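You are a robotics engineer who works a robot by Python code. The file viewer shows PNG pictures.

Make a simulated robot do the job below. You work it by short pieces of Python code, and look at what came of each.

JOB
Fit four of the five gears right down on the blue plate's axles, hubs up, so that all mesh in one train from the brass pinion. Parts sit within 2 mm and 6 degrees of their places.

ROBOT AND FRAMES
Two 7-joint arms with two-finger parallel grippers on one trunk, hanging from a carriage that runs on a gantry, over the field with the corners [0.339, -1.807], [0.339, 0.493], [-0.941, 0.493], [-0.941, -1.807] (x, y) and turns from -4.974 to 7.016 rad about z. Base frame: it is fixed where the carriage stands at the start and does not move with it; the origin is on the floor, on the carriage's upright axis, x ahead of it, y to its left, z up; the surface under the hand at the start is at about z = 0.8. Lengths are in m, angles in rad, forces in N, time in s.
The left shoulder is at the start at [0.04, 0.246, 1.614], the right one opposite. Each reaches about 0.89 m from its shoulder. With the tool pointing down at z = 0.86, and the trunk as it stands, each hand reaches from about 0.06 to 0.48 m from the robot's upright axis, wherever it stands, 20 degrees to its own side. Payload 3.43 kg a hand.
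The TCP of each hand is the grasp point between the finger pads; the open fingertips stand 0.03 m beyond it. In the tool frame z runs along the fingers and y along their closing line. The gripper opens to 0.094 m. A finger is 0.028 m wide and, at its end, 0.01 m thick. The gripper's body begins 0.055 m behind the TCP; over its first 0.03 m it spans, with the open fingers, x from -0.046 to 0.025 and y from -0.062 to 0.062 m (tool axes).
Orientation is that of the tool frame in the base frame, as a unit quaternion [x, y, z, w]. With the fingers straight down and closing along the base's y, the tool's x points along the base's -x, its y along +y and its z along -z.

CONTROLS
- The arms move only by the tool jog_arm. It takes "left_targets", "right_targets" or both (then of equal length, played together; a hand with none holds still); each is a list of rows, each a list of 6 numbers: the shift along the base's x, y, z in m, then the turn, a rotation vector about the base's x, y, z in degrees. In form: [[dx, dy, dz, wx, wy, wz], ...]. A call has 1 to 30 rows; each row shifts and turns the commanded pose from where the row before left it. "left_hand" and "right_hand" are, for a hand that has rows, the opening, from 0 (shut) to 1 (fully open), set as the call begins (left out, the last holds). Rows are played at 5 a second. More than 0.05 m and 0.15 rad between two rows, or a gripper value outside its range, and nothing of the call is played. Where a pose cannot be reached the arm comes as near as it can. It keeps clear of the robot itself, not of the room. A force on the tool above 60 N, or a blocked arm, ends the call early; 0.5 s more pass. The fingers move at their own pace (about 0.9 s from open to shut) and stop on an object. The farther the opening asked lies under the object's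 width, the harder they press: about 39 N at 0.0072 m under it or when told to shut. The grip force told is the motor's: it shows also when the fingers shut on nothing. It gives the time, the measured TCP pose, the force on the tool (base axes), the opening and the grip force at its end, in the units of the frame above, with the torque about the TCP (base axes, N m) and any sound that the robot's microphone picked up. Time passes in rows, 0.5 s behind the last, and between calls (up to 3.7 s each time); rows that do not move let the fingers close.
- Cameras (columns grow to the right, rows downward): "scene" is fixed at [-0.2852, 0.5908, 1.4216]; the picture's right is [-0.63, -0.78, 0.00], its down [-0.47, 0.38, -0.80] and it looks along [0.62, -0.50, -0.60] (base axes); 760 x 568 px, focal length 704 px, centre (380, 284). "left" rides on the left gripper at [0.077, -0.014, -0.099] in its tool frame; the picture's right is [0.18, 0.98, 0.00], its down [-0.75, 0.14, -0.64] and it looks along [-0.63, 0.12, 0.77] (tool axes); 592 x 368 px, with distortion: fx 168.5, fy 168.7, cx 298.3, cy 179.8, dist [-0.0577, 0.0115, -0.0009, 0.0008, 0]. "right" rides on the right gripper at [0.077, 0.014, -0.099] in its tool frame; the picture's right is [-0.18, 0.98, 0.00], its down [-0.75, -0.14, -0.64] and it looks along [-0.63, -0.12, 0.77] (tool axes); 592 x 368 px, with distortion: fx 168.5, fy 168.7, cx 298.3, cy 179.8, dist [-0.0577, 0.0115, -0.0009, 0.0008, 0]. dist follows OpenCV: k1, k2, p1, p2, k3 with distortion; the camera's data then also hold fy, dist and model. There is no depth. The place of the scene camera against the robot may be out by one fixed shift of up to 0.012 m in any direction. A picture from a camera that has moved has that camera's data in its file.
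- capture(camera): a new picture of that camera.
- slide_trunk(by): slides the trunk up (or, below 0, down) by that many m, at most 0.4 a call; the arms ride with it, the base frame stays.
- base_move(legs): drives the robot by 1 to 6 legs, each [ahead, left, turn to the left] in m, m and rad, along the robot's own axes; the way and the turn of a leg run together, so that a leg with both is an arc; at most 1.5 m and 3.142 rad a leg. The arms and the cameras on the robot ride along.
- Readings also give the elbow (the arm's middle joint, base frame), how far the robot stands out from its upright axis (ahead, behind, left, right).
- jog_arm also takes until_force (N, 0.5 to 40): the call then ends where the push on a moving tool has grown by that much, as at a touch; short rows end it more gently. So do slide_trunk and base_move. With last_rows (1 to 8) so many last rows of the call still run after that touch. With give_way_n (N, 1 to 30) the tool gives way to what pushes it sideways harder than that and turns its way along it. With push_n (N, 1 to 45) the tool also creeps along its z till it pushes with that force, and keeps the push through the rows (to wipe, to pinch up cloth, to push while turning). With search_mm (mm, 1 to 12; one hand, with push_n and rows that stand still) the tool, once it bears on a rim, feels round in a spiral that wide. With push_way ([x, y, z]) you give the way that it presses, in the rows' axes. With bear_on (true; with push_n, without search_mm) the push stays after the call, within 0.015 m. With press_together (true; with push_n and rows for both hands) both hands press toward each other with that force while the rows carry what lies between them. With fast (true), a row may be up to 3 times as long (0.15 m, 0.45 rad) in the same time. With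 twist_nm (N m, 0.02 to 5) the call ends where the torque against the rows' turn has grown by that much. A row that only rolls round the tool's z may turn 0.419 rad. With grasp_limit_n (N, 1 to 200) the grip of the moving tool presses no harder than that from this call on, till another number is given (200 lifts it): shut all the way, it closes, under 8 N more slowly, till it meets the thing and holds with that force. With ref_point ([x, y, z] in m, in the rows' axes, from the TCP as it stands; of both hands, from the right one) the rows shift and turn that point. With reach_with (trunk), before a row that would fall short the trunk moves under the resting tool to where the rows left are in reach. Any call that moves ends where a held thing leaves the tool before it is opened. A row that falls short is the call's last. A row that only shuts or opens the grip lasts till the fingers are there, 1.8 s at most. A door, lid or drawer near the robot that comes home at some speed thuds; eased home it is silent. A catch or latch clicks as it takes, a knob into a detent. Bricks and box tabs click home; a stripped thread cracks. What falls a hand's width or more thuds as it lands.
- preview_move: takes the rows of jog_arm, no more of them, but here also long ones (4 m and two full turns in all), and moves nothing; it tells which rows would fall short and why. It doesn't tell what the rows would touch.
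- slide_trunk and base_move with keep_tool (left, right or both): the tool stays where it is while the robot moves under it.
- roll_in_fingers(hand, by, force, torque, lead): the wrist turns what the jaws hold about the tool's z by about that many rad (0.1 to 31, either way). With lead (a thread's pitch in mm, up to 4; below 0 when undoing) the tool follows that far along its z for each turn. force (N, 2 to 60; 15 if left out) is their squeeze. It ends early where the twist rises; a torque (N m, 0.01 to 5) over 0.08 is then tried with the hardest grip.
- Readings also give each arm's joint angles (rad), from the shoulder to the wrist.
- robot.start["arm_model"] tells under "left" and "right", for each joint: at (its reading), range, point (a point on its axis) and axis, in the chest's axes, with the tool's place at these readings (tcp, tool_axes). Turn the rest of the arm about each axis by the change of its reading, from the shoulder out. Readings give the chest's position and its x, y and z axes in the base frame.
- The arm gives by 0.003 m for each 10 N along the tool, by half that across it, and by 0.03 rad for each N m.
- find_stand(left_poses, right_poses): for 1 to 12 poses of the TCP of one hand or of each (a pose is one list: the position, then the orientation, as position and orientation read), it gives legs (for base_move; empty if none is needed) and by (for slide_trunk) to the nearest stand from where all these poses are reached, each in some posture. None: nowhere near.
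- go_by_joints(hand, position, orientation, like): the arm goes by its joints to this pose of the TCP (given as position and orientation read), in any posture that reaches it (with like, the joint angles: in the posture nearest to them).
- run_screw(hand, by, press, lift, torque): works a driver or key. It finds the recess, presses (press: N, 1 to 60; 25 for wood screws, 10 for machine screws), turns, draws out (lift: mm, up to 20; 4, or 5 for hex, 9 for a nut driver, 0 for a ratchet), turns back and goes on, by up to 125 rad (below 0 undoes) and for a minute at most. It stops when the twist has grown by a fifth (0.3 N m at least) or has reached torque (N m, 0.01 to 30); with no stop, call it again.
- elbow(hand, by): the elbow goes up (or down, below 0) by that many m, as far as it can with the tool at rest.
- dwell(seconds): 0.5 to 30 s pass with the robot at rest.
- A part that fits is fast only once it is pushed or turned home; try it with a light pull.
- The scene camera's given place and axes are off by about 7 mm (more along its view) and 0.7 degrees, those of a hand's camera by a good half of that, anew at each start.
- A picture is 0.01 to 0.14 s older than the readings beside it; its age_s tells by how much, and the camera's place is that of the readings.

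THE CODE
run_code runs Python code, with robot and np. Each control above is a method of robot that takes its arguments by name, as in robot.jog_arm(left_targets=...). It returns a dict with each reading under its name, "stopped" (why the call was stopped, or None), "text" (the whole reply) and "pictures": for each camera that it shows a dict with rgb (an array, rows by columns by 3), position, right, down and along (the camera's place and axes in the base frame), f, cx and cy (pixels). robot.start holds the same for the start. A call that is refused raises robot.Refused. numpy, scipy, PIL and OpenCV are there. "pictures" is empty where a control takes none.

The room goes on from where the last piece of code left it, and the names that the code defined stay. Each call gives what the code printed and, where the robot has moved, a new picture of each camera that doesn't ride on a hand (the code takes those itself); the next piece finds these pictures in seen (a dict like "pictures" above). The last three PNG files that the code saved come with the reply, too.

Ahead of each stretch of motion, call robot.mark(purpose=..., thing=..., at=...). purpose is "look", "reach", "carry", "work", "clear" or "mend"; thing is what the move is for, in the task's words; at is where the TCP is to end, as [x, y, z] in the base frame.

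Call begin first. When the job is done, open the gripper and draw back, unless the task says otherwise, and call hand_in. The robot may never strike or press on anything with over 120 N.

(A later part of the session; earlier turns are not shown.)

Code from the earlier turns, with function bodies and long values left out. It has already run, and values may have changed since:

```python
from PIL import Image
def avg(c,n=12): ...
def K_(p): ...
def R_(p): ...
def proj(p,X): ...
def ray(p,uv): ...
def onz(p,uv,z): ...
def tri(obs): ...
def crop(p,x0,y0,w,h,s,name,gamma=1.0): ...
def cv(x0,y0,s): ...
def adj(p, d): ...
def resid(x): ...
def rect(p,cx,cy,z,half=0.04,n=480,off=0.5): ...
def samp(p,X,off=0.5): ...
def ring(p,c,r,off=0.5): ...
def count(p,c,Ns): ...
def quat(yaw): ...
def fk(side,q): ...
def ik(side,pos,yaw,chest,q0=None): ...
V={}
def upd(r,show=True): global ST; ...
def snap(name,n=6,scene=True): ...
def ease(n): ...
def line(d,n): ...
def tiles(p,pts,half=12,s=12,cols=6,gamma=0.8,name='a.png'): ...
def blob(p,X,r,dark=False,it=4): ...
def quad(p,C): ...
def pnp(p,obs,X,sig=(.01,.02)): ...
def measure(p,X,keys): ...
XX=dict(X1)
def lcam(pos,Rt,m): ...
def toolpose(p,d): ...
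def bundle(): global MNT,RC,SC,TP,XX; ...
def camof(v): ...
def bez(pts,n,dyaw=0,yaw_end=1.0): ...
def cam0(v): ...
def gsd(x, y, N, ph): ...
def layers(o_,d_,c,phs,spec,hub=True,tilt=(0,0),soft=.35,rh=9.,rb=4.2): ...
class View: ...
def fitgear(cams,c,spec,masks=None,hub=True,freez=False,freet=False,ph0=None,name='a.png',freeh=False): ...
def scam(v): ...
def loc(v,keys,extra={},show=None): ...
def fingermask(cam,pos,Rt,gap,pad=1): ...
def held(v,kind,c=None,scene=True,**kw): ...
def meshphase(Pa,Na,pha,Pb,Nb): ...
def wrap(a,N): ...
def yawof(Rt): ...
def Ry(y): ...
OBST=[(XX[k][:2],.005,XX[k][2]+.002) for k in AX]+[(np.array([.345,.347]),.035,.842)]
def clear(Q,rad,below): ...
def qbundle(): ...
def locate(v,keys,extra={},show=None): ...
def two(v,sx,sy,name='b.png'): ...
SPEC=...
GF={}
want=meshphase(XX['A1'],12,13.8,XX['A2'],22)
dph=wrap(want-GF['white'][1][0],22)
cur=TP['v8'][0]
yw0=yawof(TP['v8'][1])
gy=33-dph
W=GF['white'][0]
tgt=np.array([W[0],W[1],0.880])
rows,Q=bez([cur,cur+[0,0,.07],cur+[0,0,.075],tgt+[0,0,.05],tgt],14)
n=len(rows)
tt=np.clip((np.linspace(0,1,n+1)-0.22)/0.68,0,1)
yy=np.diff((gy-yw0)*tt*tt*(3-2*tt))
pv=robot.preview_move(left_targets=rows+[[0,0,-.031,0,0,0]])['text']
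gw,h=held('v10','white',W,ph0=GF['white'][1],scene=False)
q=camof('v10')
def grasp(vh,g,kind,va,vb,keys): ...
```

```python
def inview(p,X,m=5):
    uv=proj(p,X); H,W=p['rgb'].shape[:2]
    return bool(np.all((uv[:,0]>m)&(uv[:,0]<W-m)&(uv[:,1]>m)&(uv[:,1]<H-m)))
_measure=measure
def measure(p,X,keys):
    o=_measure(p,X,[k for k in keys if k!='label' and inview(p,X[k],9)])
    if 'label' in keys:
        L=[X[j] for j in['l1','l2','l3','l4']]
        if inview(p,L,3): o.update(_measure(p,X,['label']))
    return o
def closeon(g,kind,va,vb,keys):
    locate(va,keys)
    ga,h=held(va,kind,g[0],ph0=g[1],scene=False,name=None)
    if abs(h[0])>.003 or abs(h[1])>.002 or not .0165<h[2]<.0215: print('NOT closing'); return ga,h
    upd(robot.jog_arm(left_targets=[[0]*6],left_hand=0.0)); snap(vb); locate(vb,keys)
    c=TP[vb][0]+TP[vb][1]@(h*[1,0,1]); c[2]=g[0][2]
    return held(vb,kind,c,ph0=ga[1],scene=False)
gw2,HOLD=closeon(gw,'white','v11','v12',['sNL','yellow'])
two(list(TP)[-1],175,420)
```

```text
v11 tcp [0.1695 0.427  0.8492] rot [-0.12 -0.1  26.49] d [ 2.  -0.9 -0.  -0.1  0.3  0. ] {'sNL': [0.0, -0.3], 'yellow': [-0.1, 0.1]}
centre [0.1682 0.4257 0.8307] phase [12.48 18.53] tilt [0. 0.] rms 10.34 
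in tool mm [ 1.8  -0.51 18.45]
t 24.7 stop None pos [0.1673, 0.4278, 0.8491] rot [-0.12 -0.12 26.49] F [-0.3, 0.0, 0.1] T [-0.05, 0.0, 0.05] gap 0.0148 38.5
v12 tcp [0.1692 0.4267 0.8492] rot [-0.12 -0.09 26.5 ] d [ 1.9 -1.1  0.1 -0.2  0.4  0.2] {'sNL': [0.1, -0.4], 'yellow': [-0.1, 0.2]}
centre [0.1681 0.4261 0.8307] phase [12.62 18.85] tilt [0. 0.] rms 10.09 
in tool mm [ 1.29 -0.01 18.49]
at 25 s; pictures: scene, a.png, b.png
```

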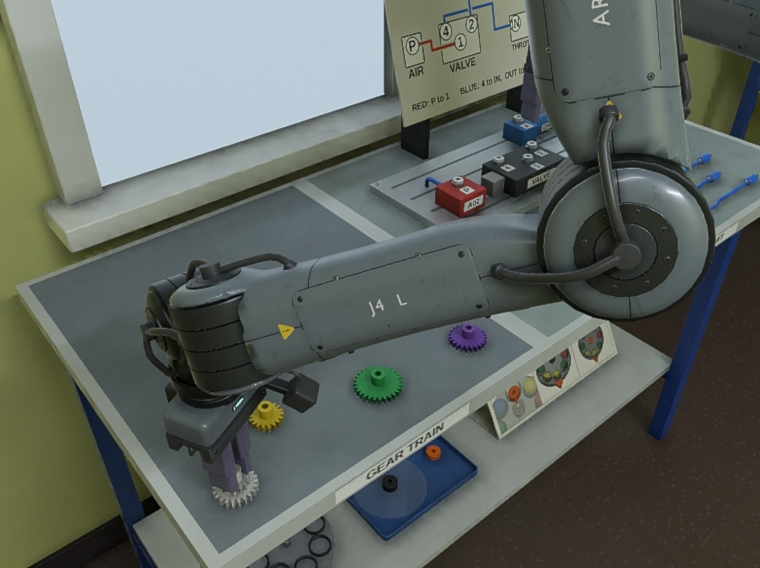

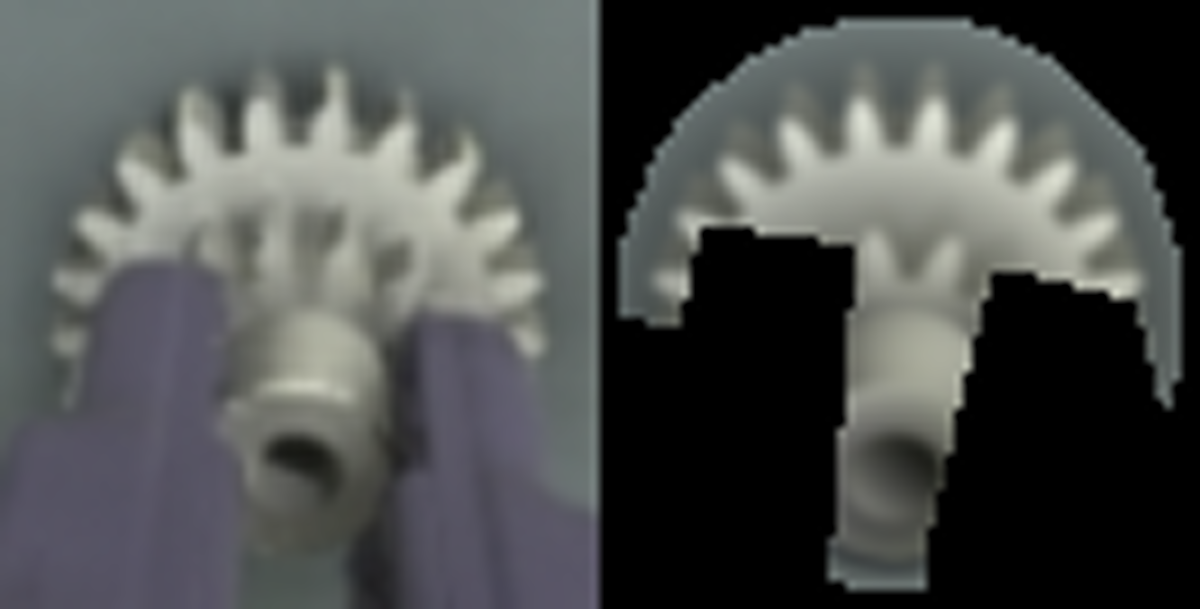

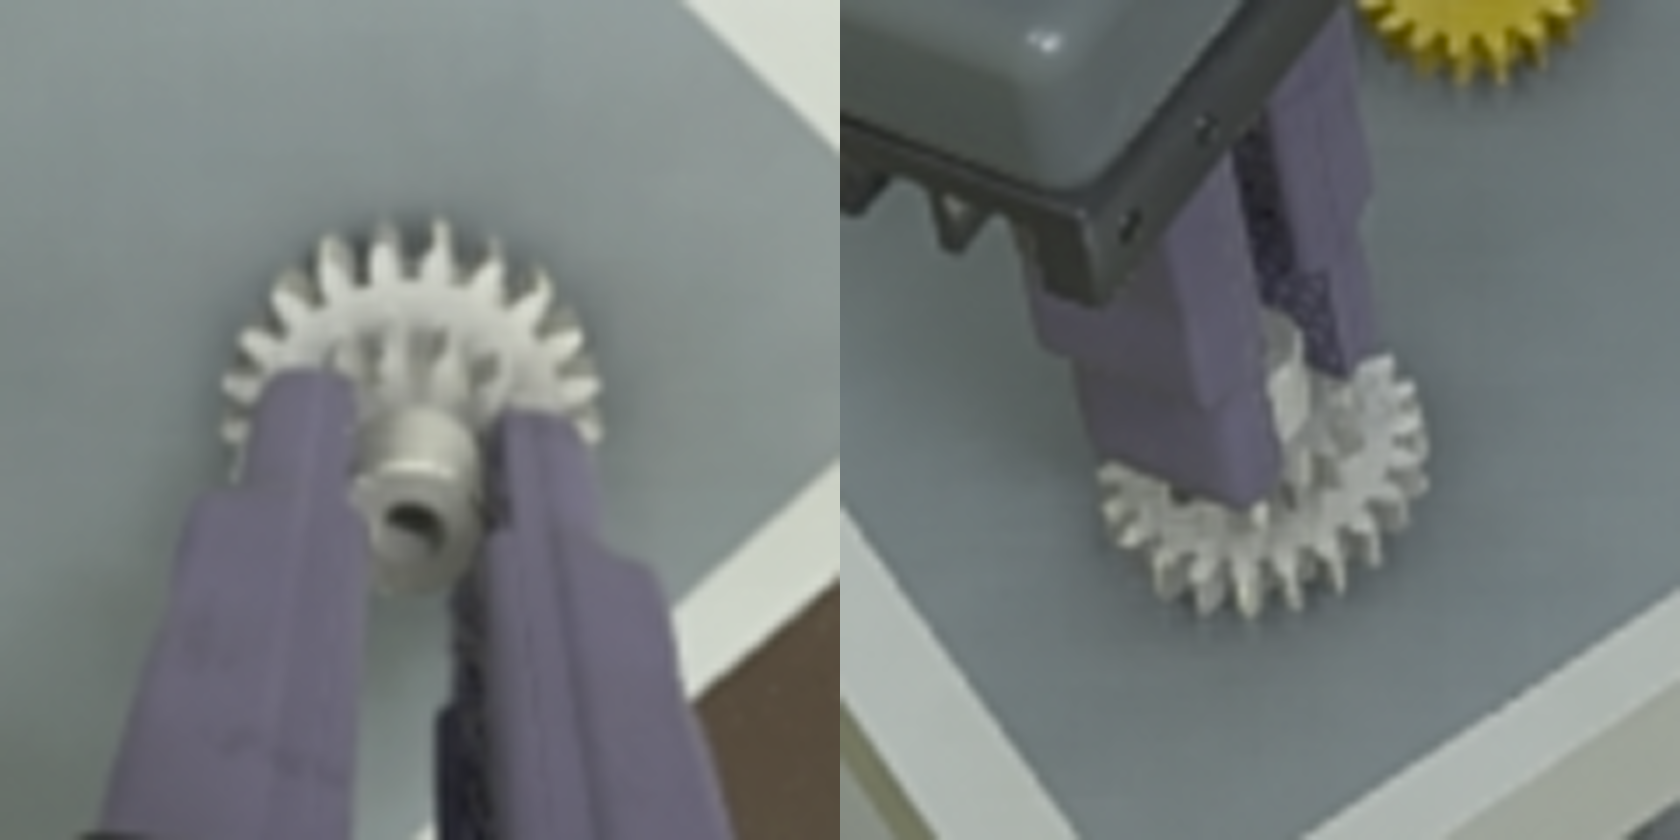

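```python
want=meshphase(XX['A1'],12,14.0,XX['A2'],22); dy=wrap(want-gw2[1][0],22); print(want,dy)
OBST+= [(XX['A1'][:2],.009,.846),(XX['yellow'][:2],.02,.822)]
cur=TP['v12'][0]; yw=yawof(TP['v12'][1])+dy
tgt=XX['A2']-Ry(yw)@(HOLD+[0,0,.0335])+[0,0,.009]
rows,Q=bez([cur,cur+[0,0,.075],tgt+[0,0,.045],tgt],14,dy,0.8); print(Q,clear(Q,.024,.0525))
pv=robot.preview_move(left_targets=rows+[[0,0,-.04,0,0,0]])['text']; print(pv)
assert clear(Q,.024,.0525).min()>5 and 'short' not in pv
robot.mark(purpose='carry',thing='white gear to the second axle',at=[float(tgt[0]),float(tgt[1]),0.873])
upd(robot.jog_arm(left_targets=rows)); snap('v13'); print(tgt)
crop(V['v13'],0,0,592,368,3,'c.png'); two('v13',215,250)
o13=locate('v13',['A3','A4','sNL','sFR','label'])
g,h=held('v13','white',ph0=gw2[1]+dy,scene=False,name=None); print('off',(g[0]-XX['A2'])*1e3)
g13,h13=held('v13','white',ph0=gw2[1]+dy,freez=True); print('off',(g13[0]-XX['A2'])*1e3,wrap(g13[1][0]-want,22))
```

```text
2.6163271573192226 6.356524870038719
[[0.1692 0.4267 0.8492]
 [0.1693 0.4266 0.8533]
 [0.1717 0.4243 0.8644]
 [0.179  0.417  0.8789]
 [0.1917 0.4045 0.893 ]
 [0.2084 0.3879 0.9053]
 [0.2278 0.3688 0.9155]
 [0.2486 0.3482 0.9233]
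 [0.2698 0.3273 0.9288]
 [0.2904 0.307  0.9318]
 [0.3093 0.2884 0.9323]
 [0.3254 0.2724 0.9299]
 [0.3374 0.2606 0.9242]
 [0.343  0.255  0.916 ]
 [0.3435 0.2545 0.912 ]] [16.3  6.6 13.3 49.6 28.8 13.5 20. ]
every row is in reach
t 27.8 stop None pos [0.3437, 0.257, 0.9112] rot [-0.12 -0.12 32.88] F [-0.4, 0.1, 0.0] T [0.02, 0.0, 0.01] gap 0.0148 38.7
[0.3435 0.2545 0.912 ]
v13 tcp [0.3437 0.255  0.9119] rot [-0.11 -0.07 32.84] d [-0.  -2.   0.7 -0.   0.8 -0.7] {'A3': [0.0, 0.0], 'A4': [0.1, 0.2], 'sNL': [-0.0, 0.6], 'sFR': [0.1, -0.1], 'l1': [0.0, -0.0], 'l2': [-0.0, 0.1], 'l3': [-0.1, -0.2], 'l4': [-0.1, -0.2]}
centre [0.3426 0.2543 0.8934] phase [19.28 25.95] tilt [0. 0.] rms 13.15 
in tool mm [ 1.24  0.09 18.49]
off [ 0.1952  0.5262 42.4158]
centre [0.3423 0.2541 0.8943] phase [19.3  26.04] tilt [0. 0.] rms 12.63 
in tool mm [ 1.65  0.04 17.55]
off [-0.122   0.2633 43.3523] 0.3161571867462758
at 28 s; pictures: scene, c.png, b.png, a.png
```

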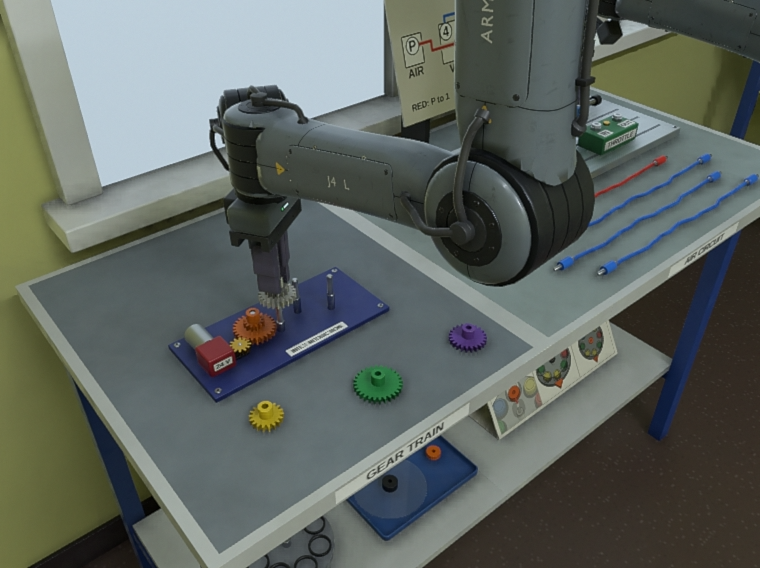

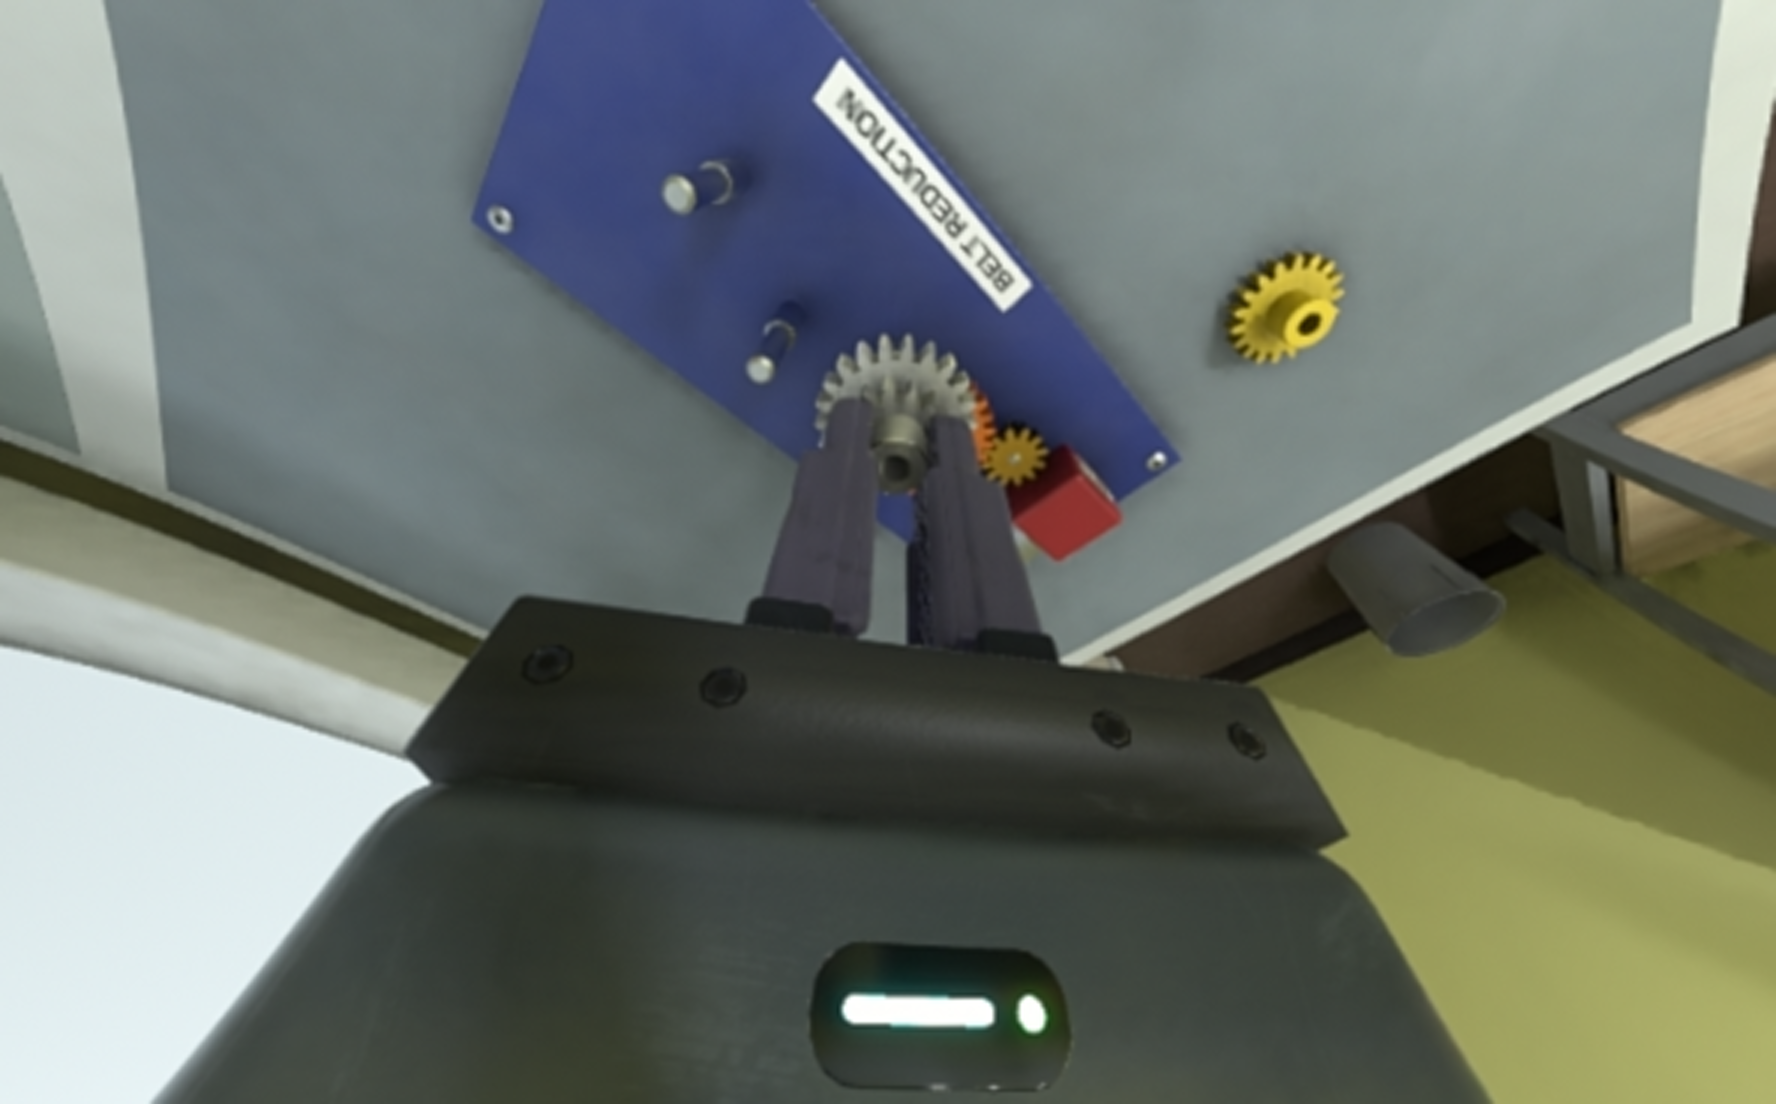

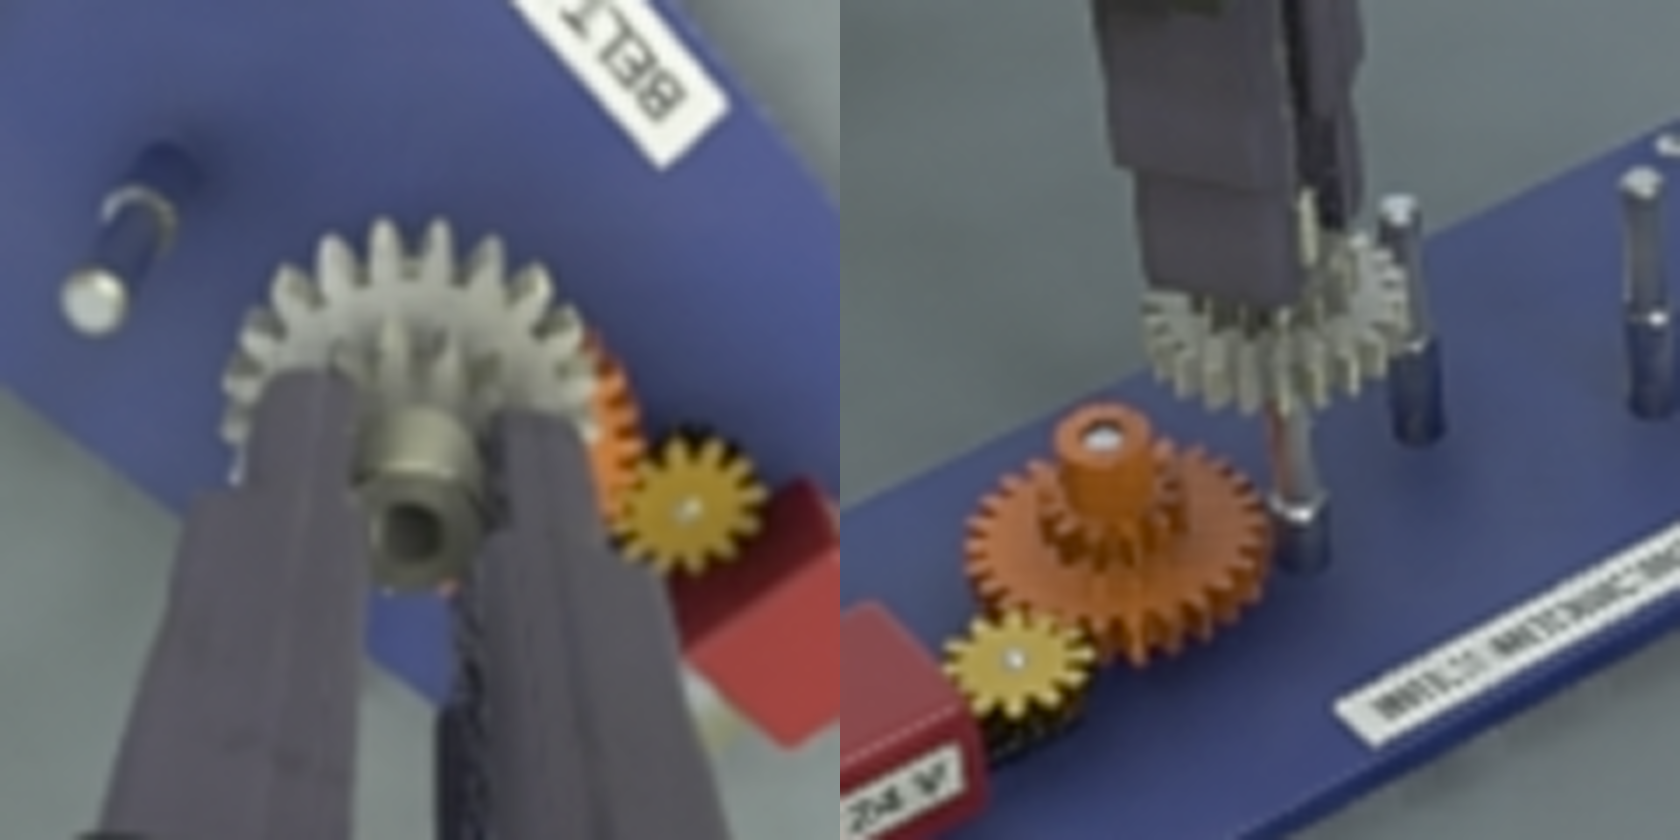

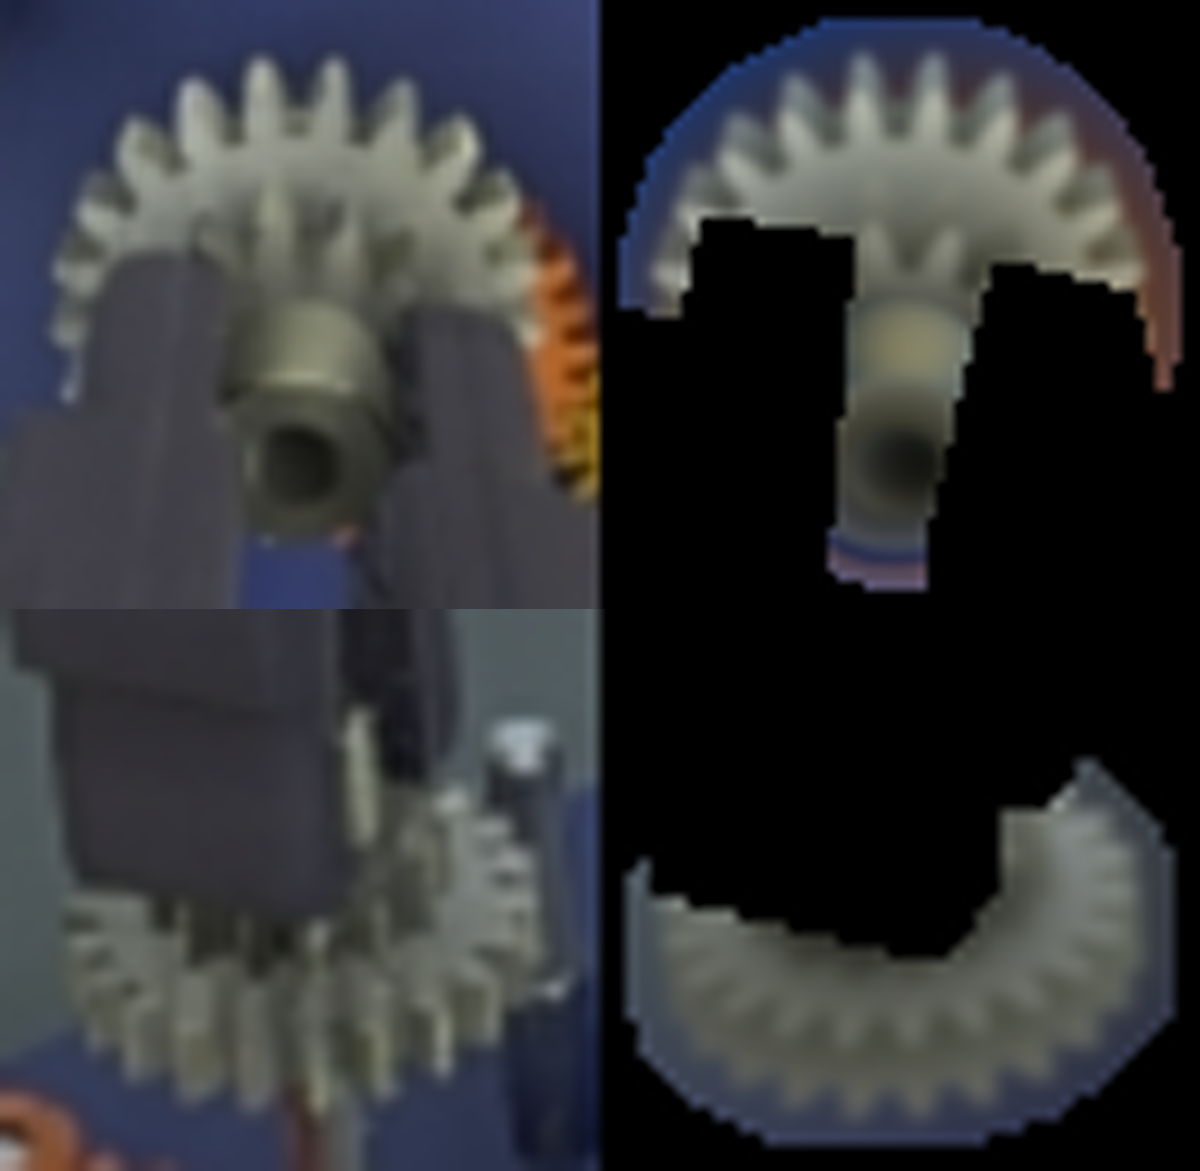

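```python
def insert(dx,dy_,dyaw,gap,total):
    rows=[[dx*.6,dy_*.6,-gap*.35,0,0,dyaw*.5],[dx*.4,dy_*.4,-gap*.35,0,0,dyaw*.5]]+[[0,0,-0.0022,0,0,0]]*3+[[0,0,-0.004,0,0,0]]*4
    rest=total+sum(r[2] for r in rows); n=int(np.ceil(rest/.0026))
    rows+=[[0,0,-rest/n,0,0,0]]*n
    print(len(rows),'rows'); return upd(robot.jog_arm(left_targets=rows,until_force=8))
insert(-0.0001,-0.0004,-0.25,0.009,0.0435)
snap('v14'); locate('v14',['A3','A4','sNL','sFR','label'])
g14,h=held('v14','white',ph0=g13[1],scene=False); print('off',(g14[0]-XX['A2'])*1e3)
two('v14',215,260)
```

```text
15 rows
t 31.5 stop stopped in row 15 (left hand): the force on the tool changed by as much as was asked; the commanded pose now lies on the row's line, as far along as the tool got pos [0.3437, 0.2558, 0.8726] rot [-0.12 -0.23 32.88] F [1.6, 2.9, 0.0] T [0.04, -0.04, 0.01] gap 0.0148 38.6
v14 tcp [0.3435 0.2544 0.8729] rot [-0.04 -0.13 32.84] d [-0.2 -1.4  0.3  0.8  2.1 -0.8] {'A3': [-0.0, -0.1], 'A4': [0.1, 0.2], 'sNL': [0.0, 0.5], 'sFR': [0.2, -0.2], 'l1': [0.1, 0.1], 'l2': [0.0, 0.1], 'l3': [-0.2, -0.2], 'l4': [-0.3, -0.1]}
centre [0.3426 0.2538 0.8544] phase [19.08 25.92] tilt [0. 0.] rms 10.9 
in tool mm [ 1.18  0.03 18.49]
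off [ 0.1359 -0.0394  3.4006]
at 32 s; pictures: scene, a.png, b.png
```

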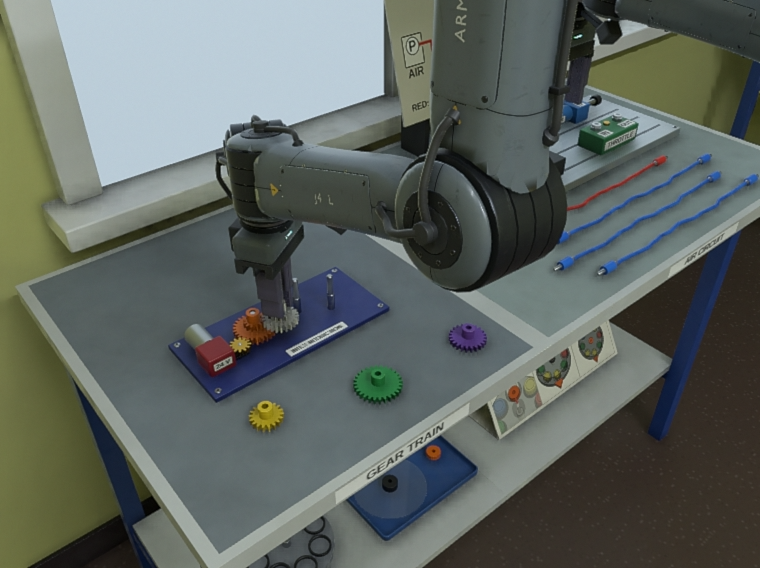

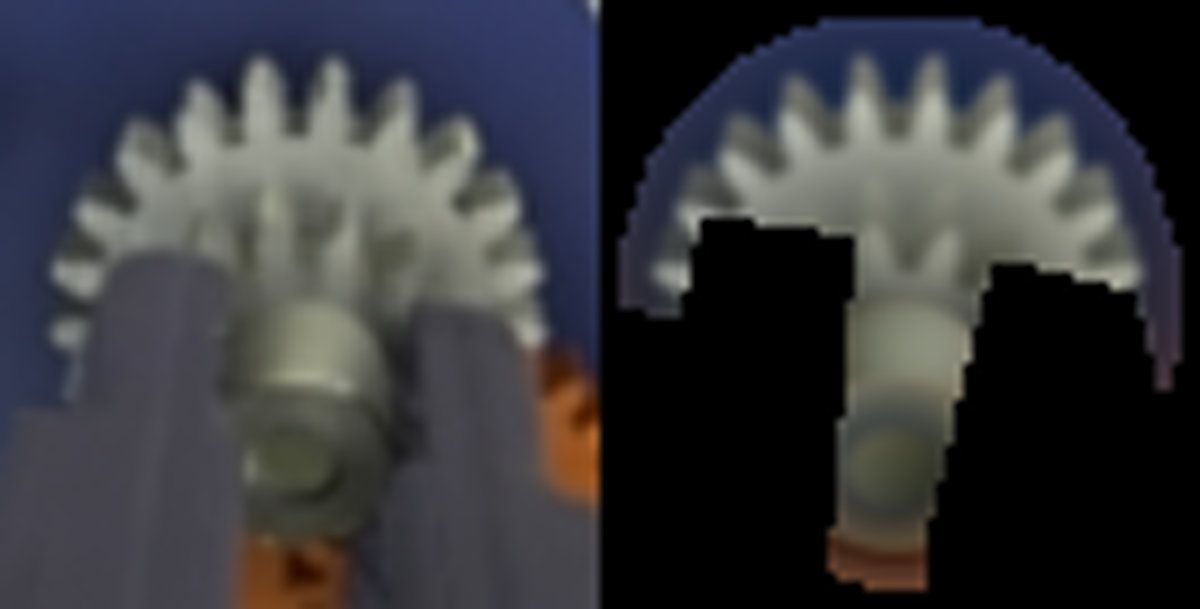

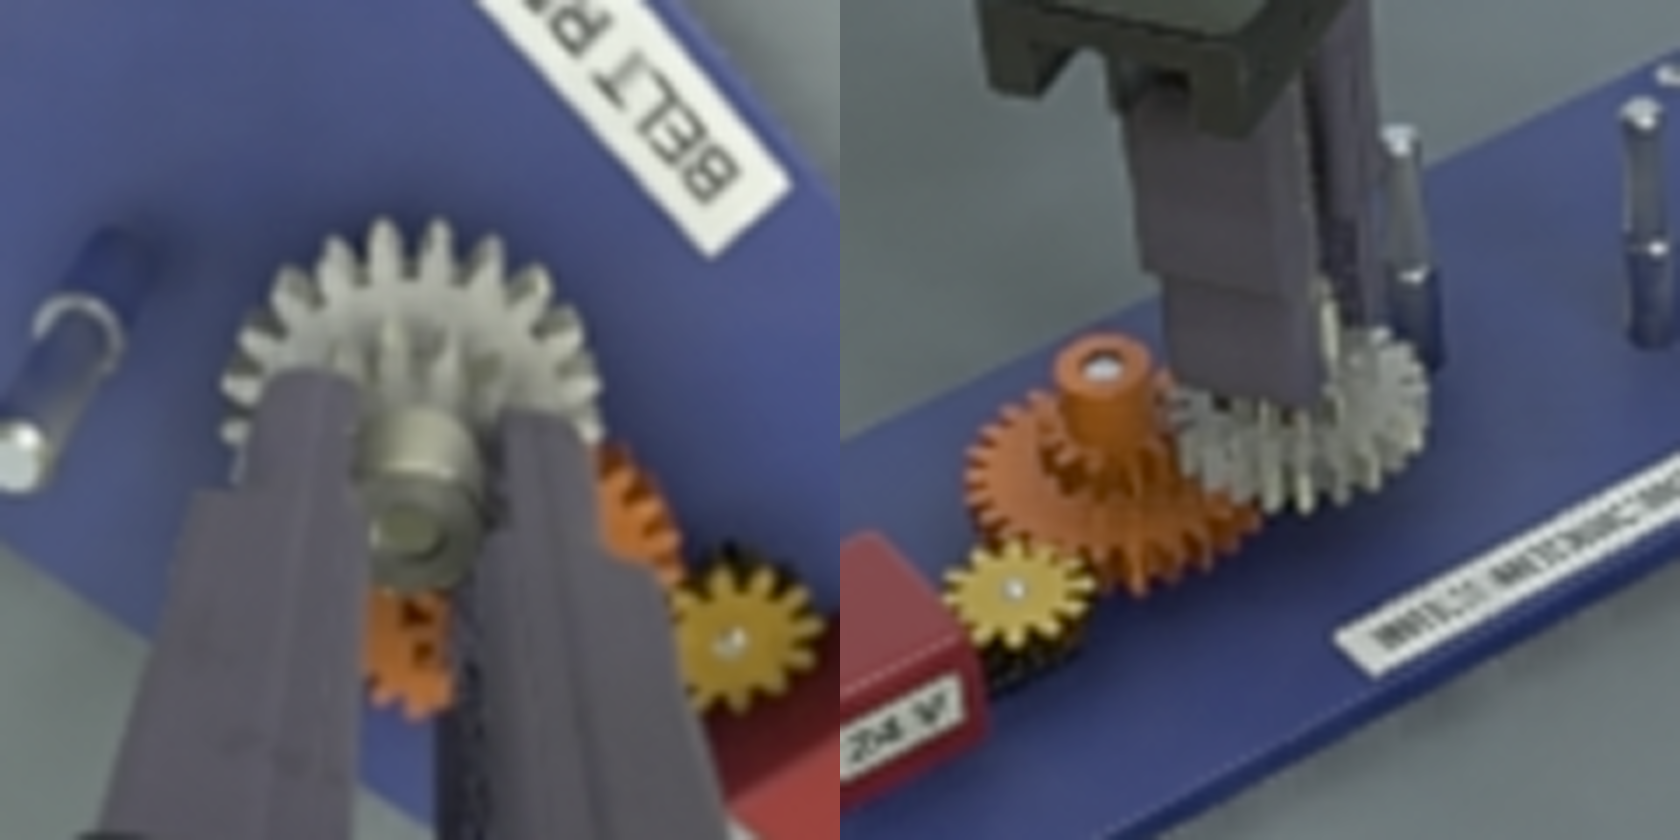

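```python
gg=fitgear([scam('v14')],GF['green'][0],SPEC['green'],ph0=GF['green'][1],name=None)
want=meshphase(XX['A2'],14,26.0,XX['A3'],28); dph=wrap(want-gg[1][0],28); print(want,dph)
cur=TP['v14'][0]; W=gg[0]; tgt=np.array([W[0],W[1],0.868])
rows,Q=bez([cur,cur+[0,0,.05],cur+[0,0,.055],tgt+[0,0,.05],tgt],12); print(Q)
pv=robot.preview_move(left_targets=rows+[[0,0,-.029,0,0,0],[0.02,0,.06,0,0,0],[.15,0,.02,0,0,dph]])['text']; print(pv); assert 'short' not in pv
robot.mark(purpose='clear',thing='white gear',at=cur.tolist())
upd(robot.jog_arm(left_targets=[[0]*6],left_hand=0.32)); snap('v15')
robot.mark(purpose='reach',thing='green gear',at=[float(W[0]),float(W[1]),0.839])
upd(robot.jog_arm(left_targets=rows)); snap('v16'); print(tgt)
crop(V['v16'],0,0,592,368,3,'c.png'); two('v15',215,260)
locate('v15',['A3','A4','sNL','sFR','label'])
g15,_=held('v15','white',np.r_[XX['A2'][:2],.8544],ph0=g14[1],freez=True,name=None)
locate('v16',['sNL','sNR','label','yellow'])
gg,h=held('v16','green',W,ph0=gg[1],scene=False)
```

```text
centre [0.1873 0.2168 0.8208] phase [3.63] tilt [0. 0.] rms 5.77 
11.746478041056584 -4.739635221014755
[[0.3435 0.2544 0.8729]
 [0.3435 0.2544 0.877 ]
 [0.3431 0.2543 0.8884]
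 [0.3382 0.2531 0.9046]
 [0.3204 0.2488 0.915 ]
 [0.2967 0.2431 0.917 ]
 [0.2716 0.2371 0.9149]
 [0.2468 0.2311 0.91  ]
 [0.2241 0.2256 0.9027]
 [0.2052 0.2211 0.8934]
 [0.1925 0.218  0.8823]
 [0.1877 0.2169 0.8721]
 [0.1873 0.2168 0.868 ]]
every row is in reach
t 32.4 stop None pos [0.342, 0.2547, 0.8729] rot [-0.12 -0.23 32.88] F [1.2, -0.1, 0.6] T [0.01, -0.01, 0.03] gap 0.0296 0.1
t 35.2 stop None pos [0.1862, 0.2178, 0.8682] rot [-0.12 -0.23 32.88] F [0.7, -0.7, 0.2] T [-0.02, -0.03, 0.02] gap 0.0296 0.0
[0.1873 0.2168 0.868 ]
v15 tcp [0.342  0.2529 0.8728] rot [-0.07 -0.18 32.81] d [ 0.  -1.8 -0.1  0.5  1.2 -1.3] {'A3': [0.1, -0.1], 'A4': [0.0, 0.1], 'sNL': [-0.0, 0.6], 'sFR': [0.2, -0.2], 'l1': [-0.0, 0.2], 'l2': [0.0, 0.1], 'l3': [-0.3, -0.1], 'l4': [-0.3, -0.1]}
centre [0.3423 0.2533 0.8549] phase [18.46 24.21] tilt [0. 0.] rms 13.06 
in tool mm [-0.45  0.27 17.86]
Traceback (most recent call last):
  File "code19", line 6, in locate
    o=measure(q,XX,keys); o.update(extra)
  File "code25", line 10, in measure
    if inview(p,L,3): o.update(_measure(p,X,['label']))
                               ~~~~~~~~^^^^^^^^^^^^^^^
  File "code10", line 42, in measure
    o.update(zip(['l1','l2','l3','l4'],quad(p,[X[j] for j in ['l1','l2','l3','l4']]))); continue
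                                       ~~~~^^^^^^^^^^^^^^^^^^^^^^^^^^^^^^^^^^^^^^^^^
  File "code10", line 26, in quad
    nn=np.linalg.svd(pts-m)[2][1] if np.linalg.norm(B-A)>.03 else n[:2]
       ~~~~~~~~~~~~~^^^^^^^
numpy.linalg.LinAlgError: SVD did not converge
at 35 s; pictures: scene, c.png, b.png
```

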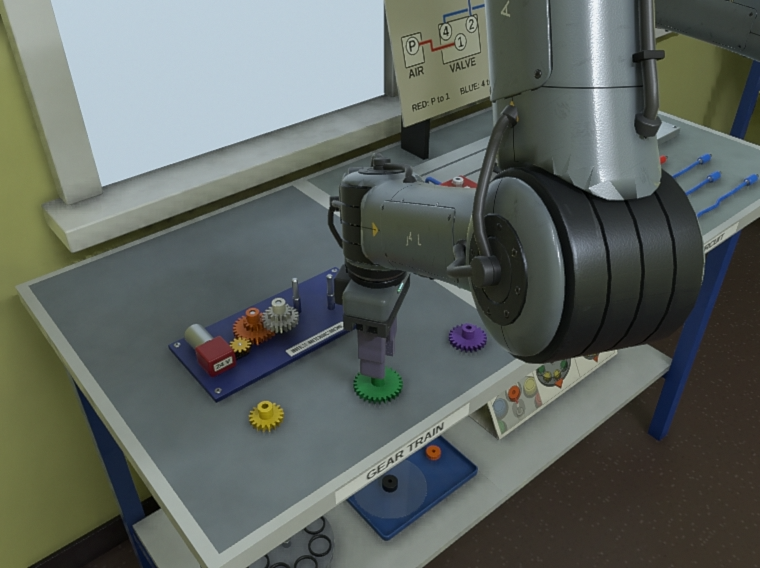

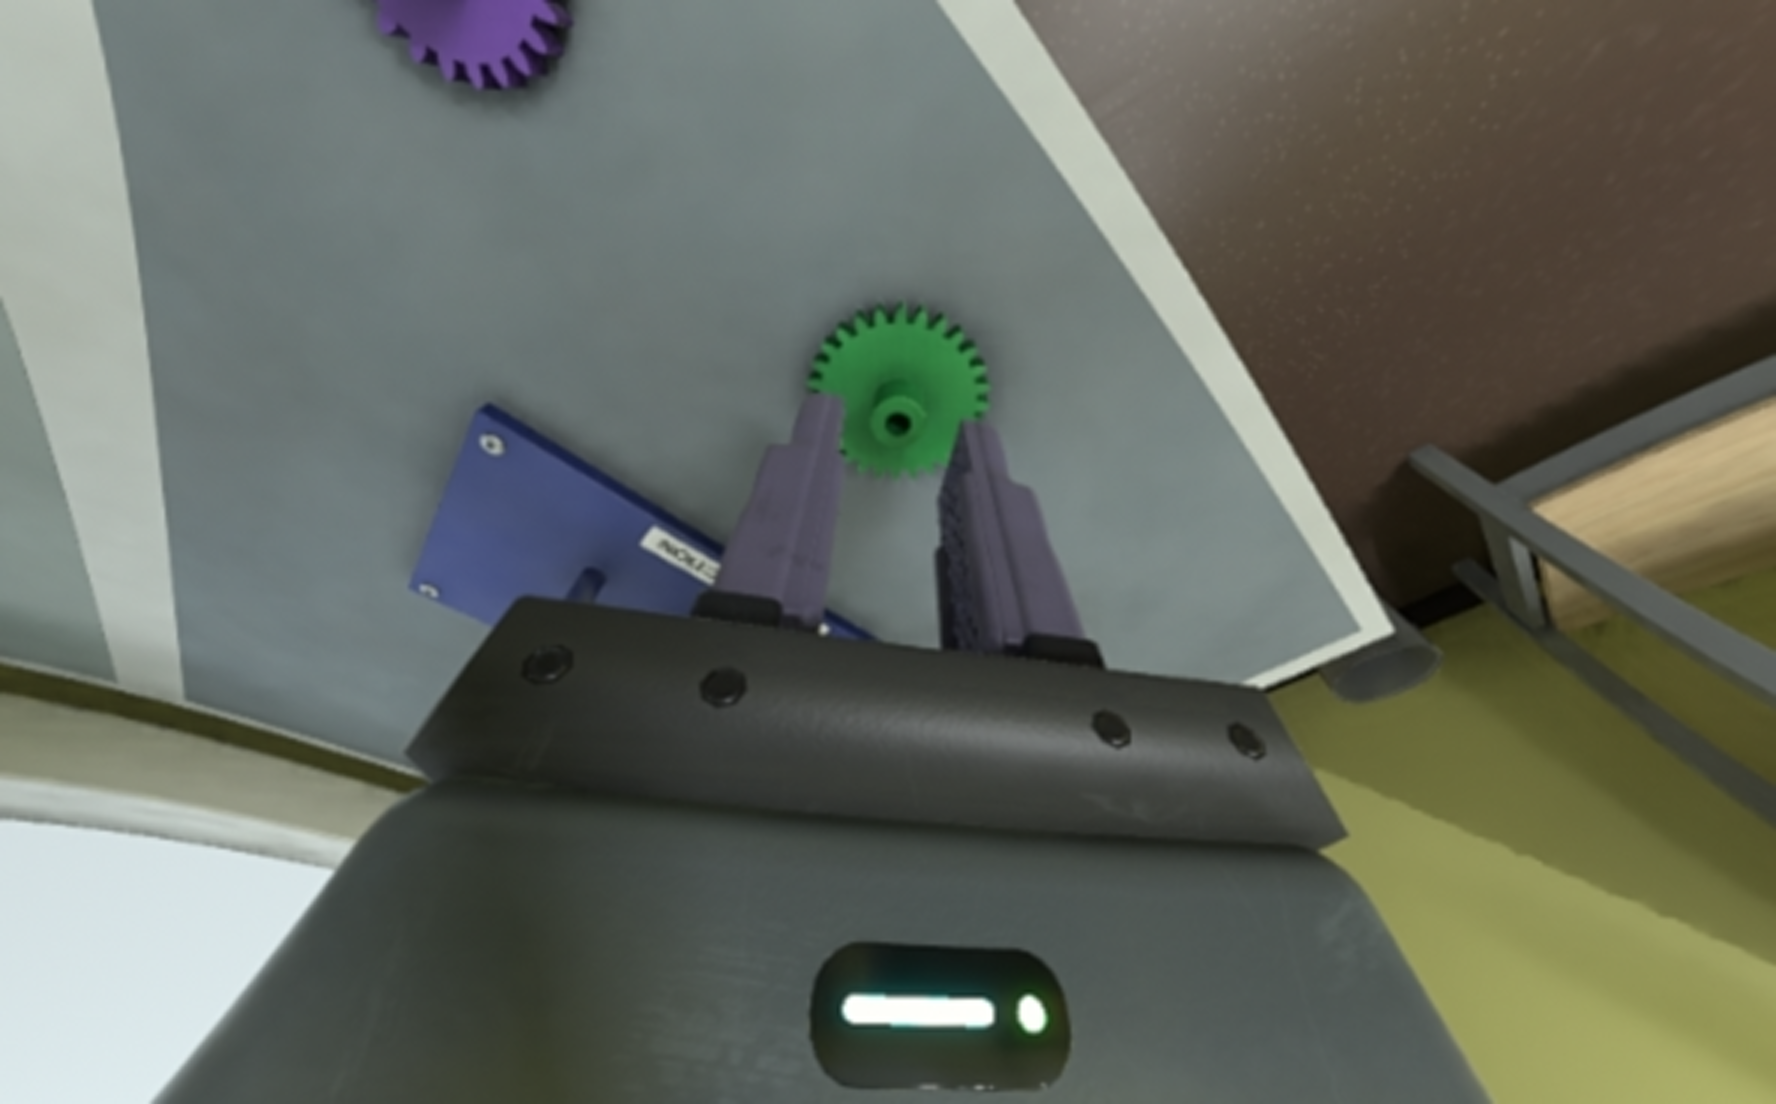

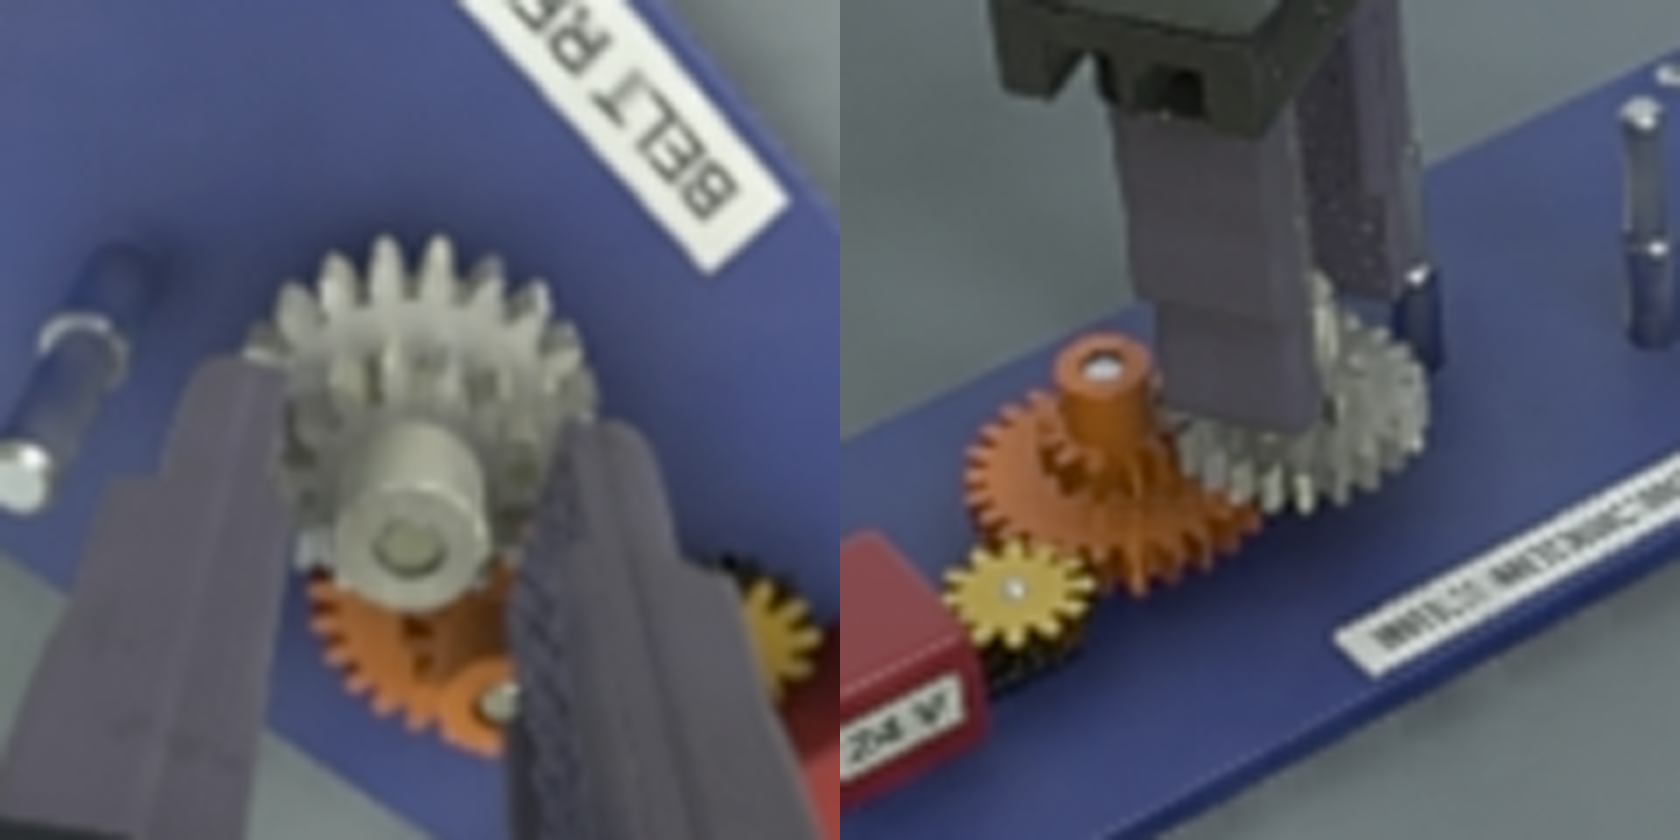

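```python
XX['green']=W.copy()
gws=fitgear([scam('v16')],np.r_[XX['A2'][:2],.8544],SPEC['white'],ph0=[18.8,25.6],name='b.png')
locate('v16',['sNR','green'])
gg,h=held('v16','green',W,ph0=[3.63],scene=False,name=None)
assert np.hypot(h[0],h[1])<.004
def down(vh,g,va):
    cur=TP[vh][0]; tgt=g[0]+[0,0,.0185]
    rows,Q=bez([cur,[tgt[0],tgt[1],cur[2]-.004],tgt],5)
    upd(robot.jog_arm(left_targets=rows)); snap(va)
down('v16',gg,'v17')
gg2,HOLD=closeon(gg,'green','v17','v18',['sNR'])
two(list(TP)[-1],318,315,'c.png')
```

```text
centre [0.3418 0.2539 0.8544] phase [19.27 25.98] tilt [0. 0.] rms 13.4 
v16 tcp [0.1876 0.216  0.8669] rot [-0.1  -0.22 32.85] d [ 1.4 -1.7 -1.3  0.2  0.3 -0.5] {'sNR': [0.0, -0.1], 'green': [-0.1, 0.1]}
centre [0.1874 0.2168 0.8208] phase [3.5] tilt [0. 0.] rms 5.4 
in tool mm [-0.11  0.8  46.1 ]
t 36.6 stop None pos [0.1862, 0.2176, 0.8401] rot [-0.12 -0.23 32.88] F [0.0, -0.5, 0.5] T [-0.02, 0.04, 0.02] gap 0.0296 0.1
v17 tcp [0.1854 0.2168 0.8394] rot [-0.11 -0.23 32.87] d [-0.8 -0.8 -0.7  0.1  0.1 -0.2] {'sNR': [-0.0, -0.0]}
centre [0.1863 0.2175 0.8208] phase [3.56] tilt [0. 0.] rms 7.67 
in tool mm [-1.09  0.09 18.57]
t 37.3 stop None pos [0.1841, 0.2176, 0.8383] rot [-0.12 -0.23 32.88] F [0.0, 0.5, -0.6] T [-0.03, 0.0, -0.02] gap 0.0158 39.3
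v18 tcp [0.1844 0.2165 0.8393] rot [-0.13 -0.24 32.88] d [ 0.3 -1.1  1.  -0.1 -0.1 -0.1] {'sNR': [-0.0, 0.0]}
centre [0.1864 0.2177 0.8208] phase [3.56] tilt [0. 0.] rms 7.26 
in tool mm [-2.27 -0.03 18.49]
at 37 s; pictures: scene, b.png, a.png, c.png
```

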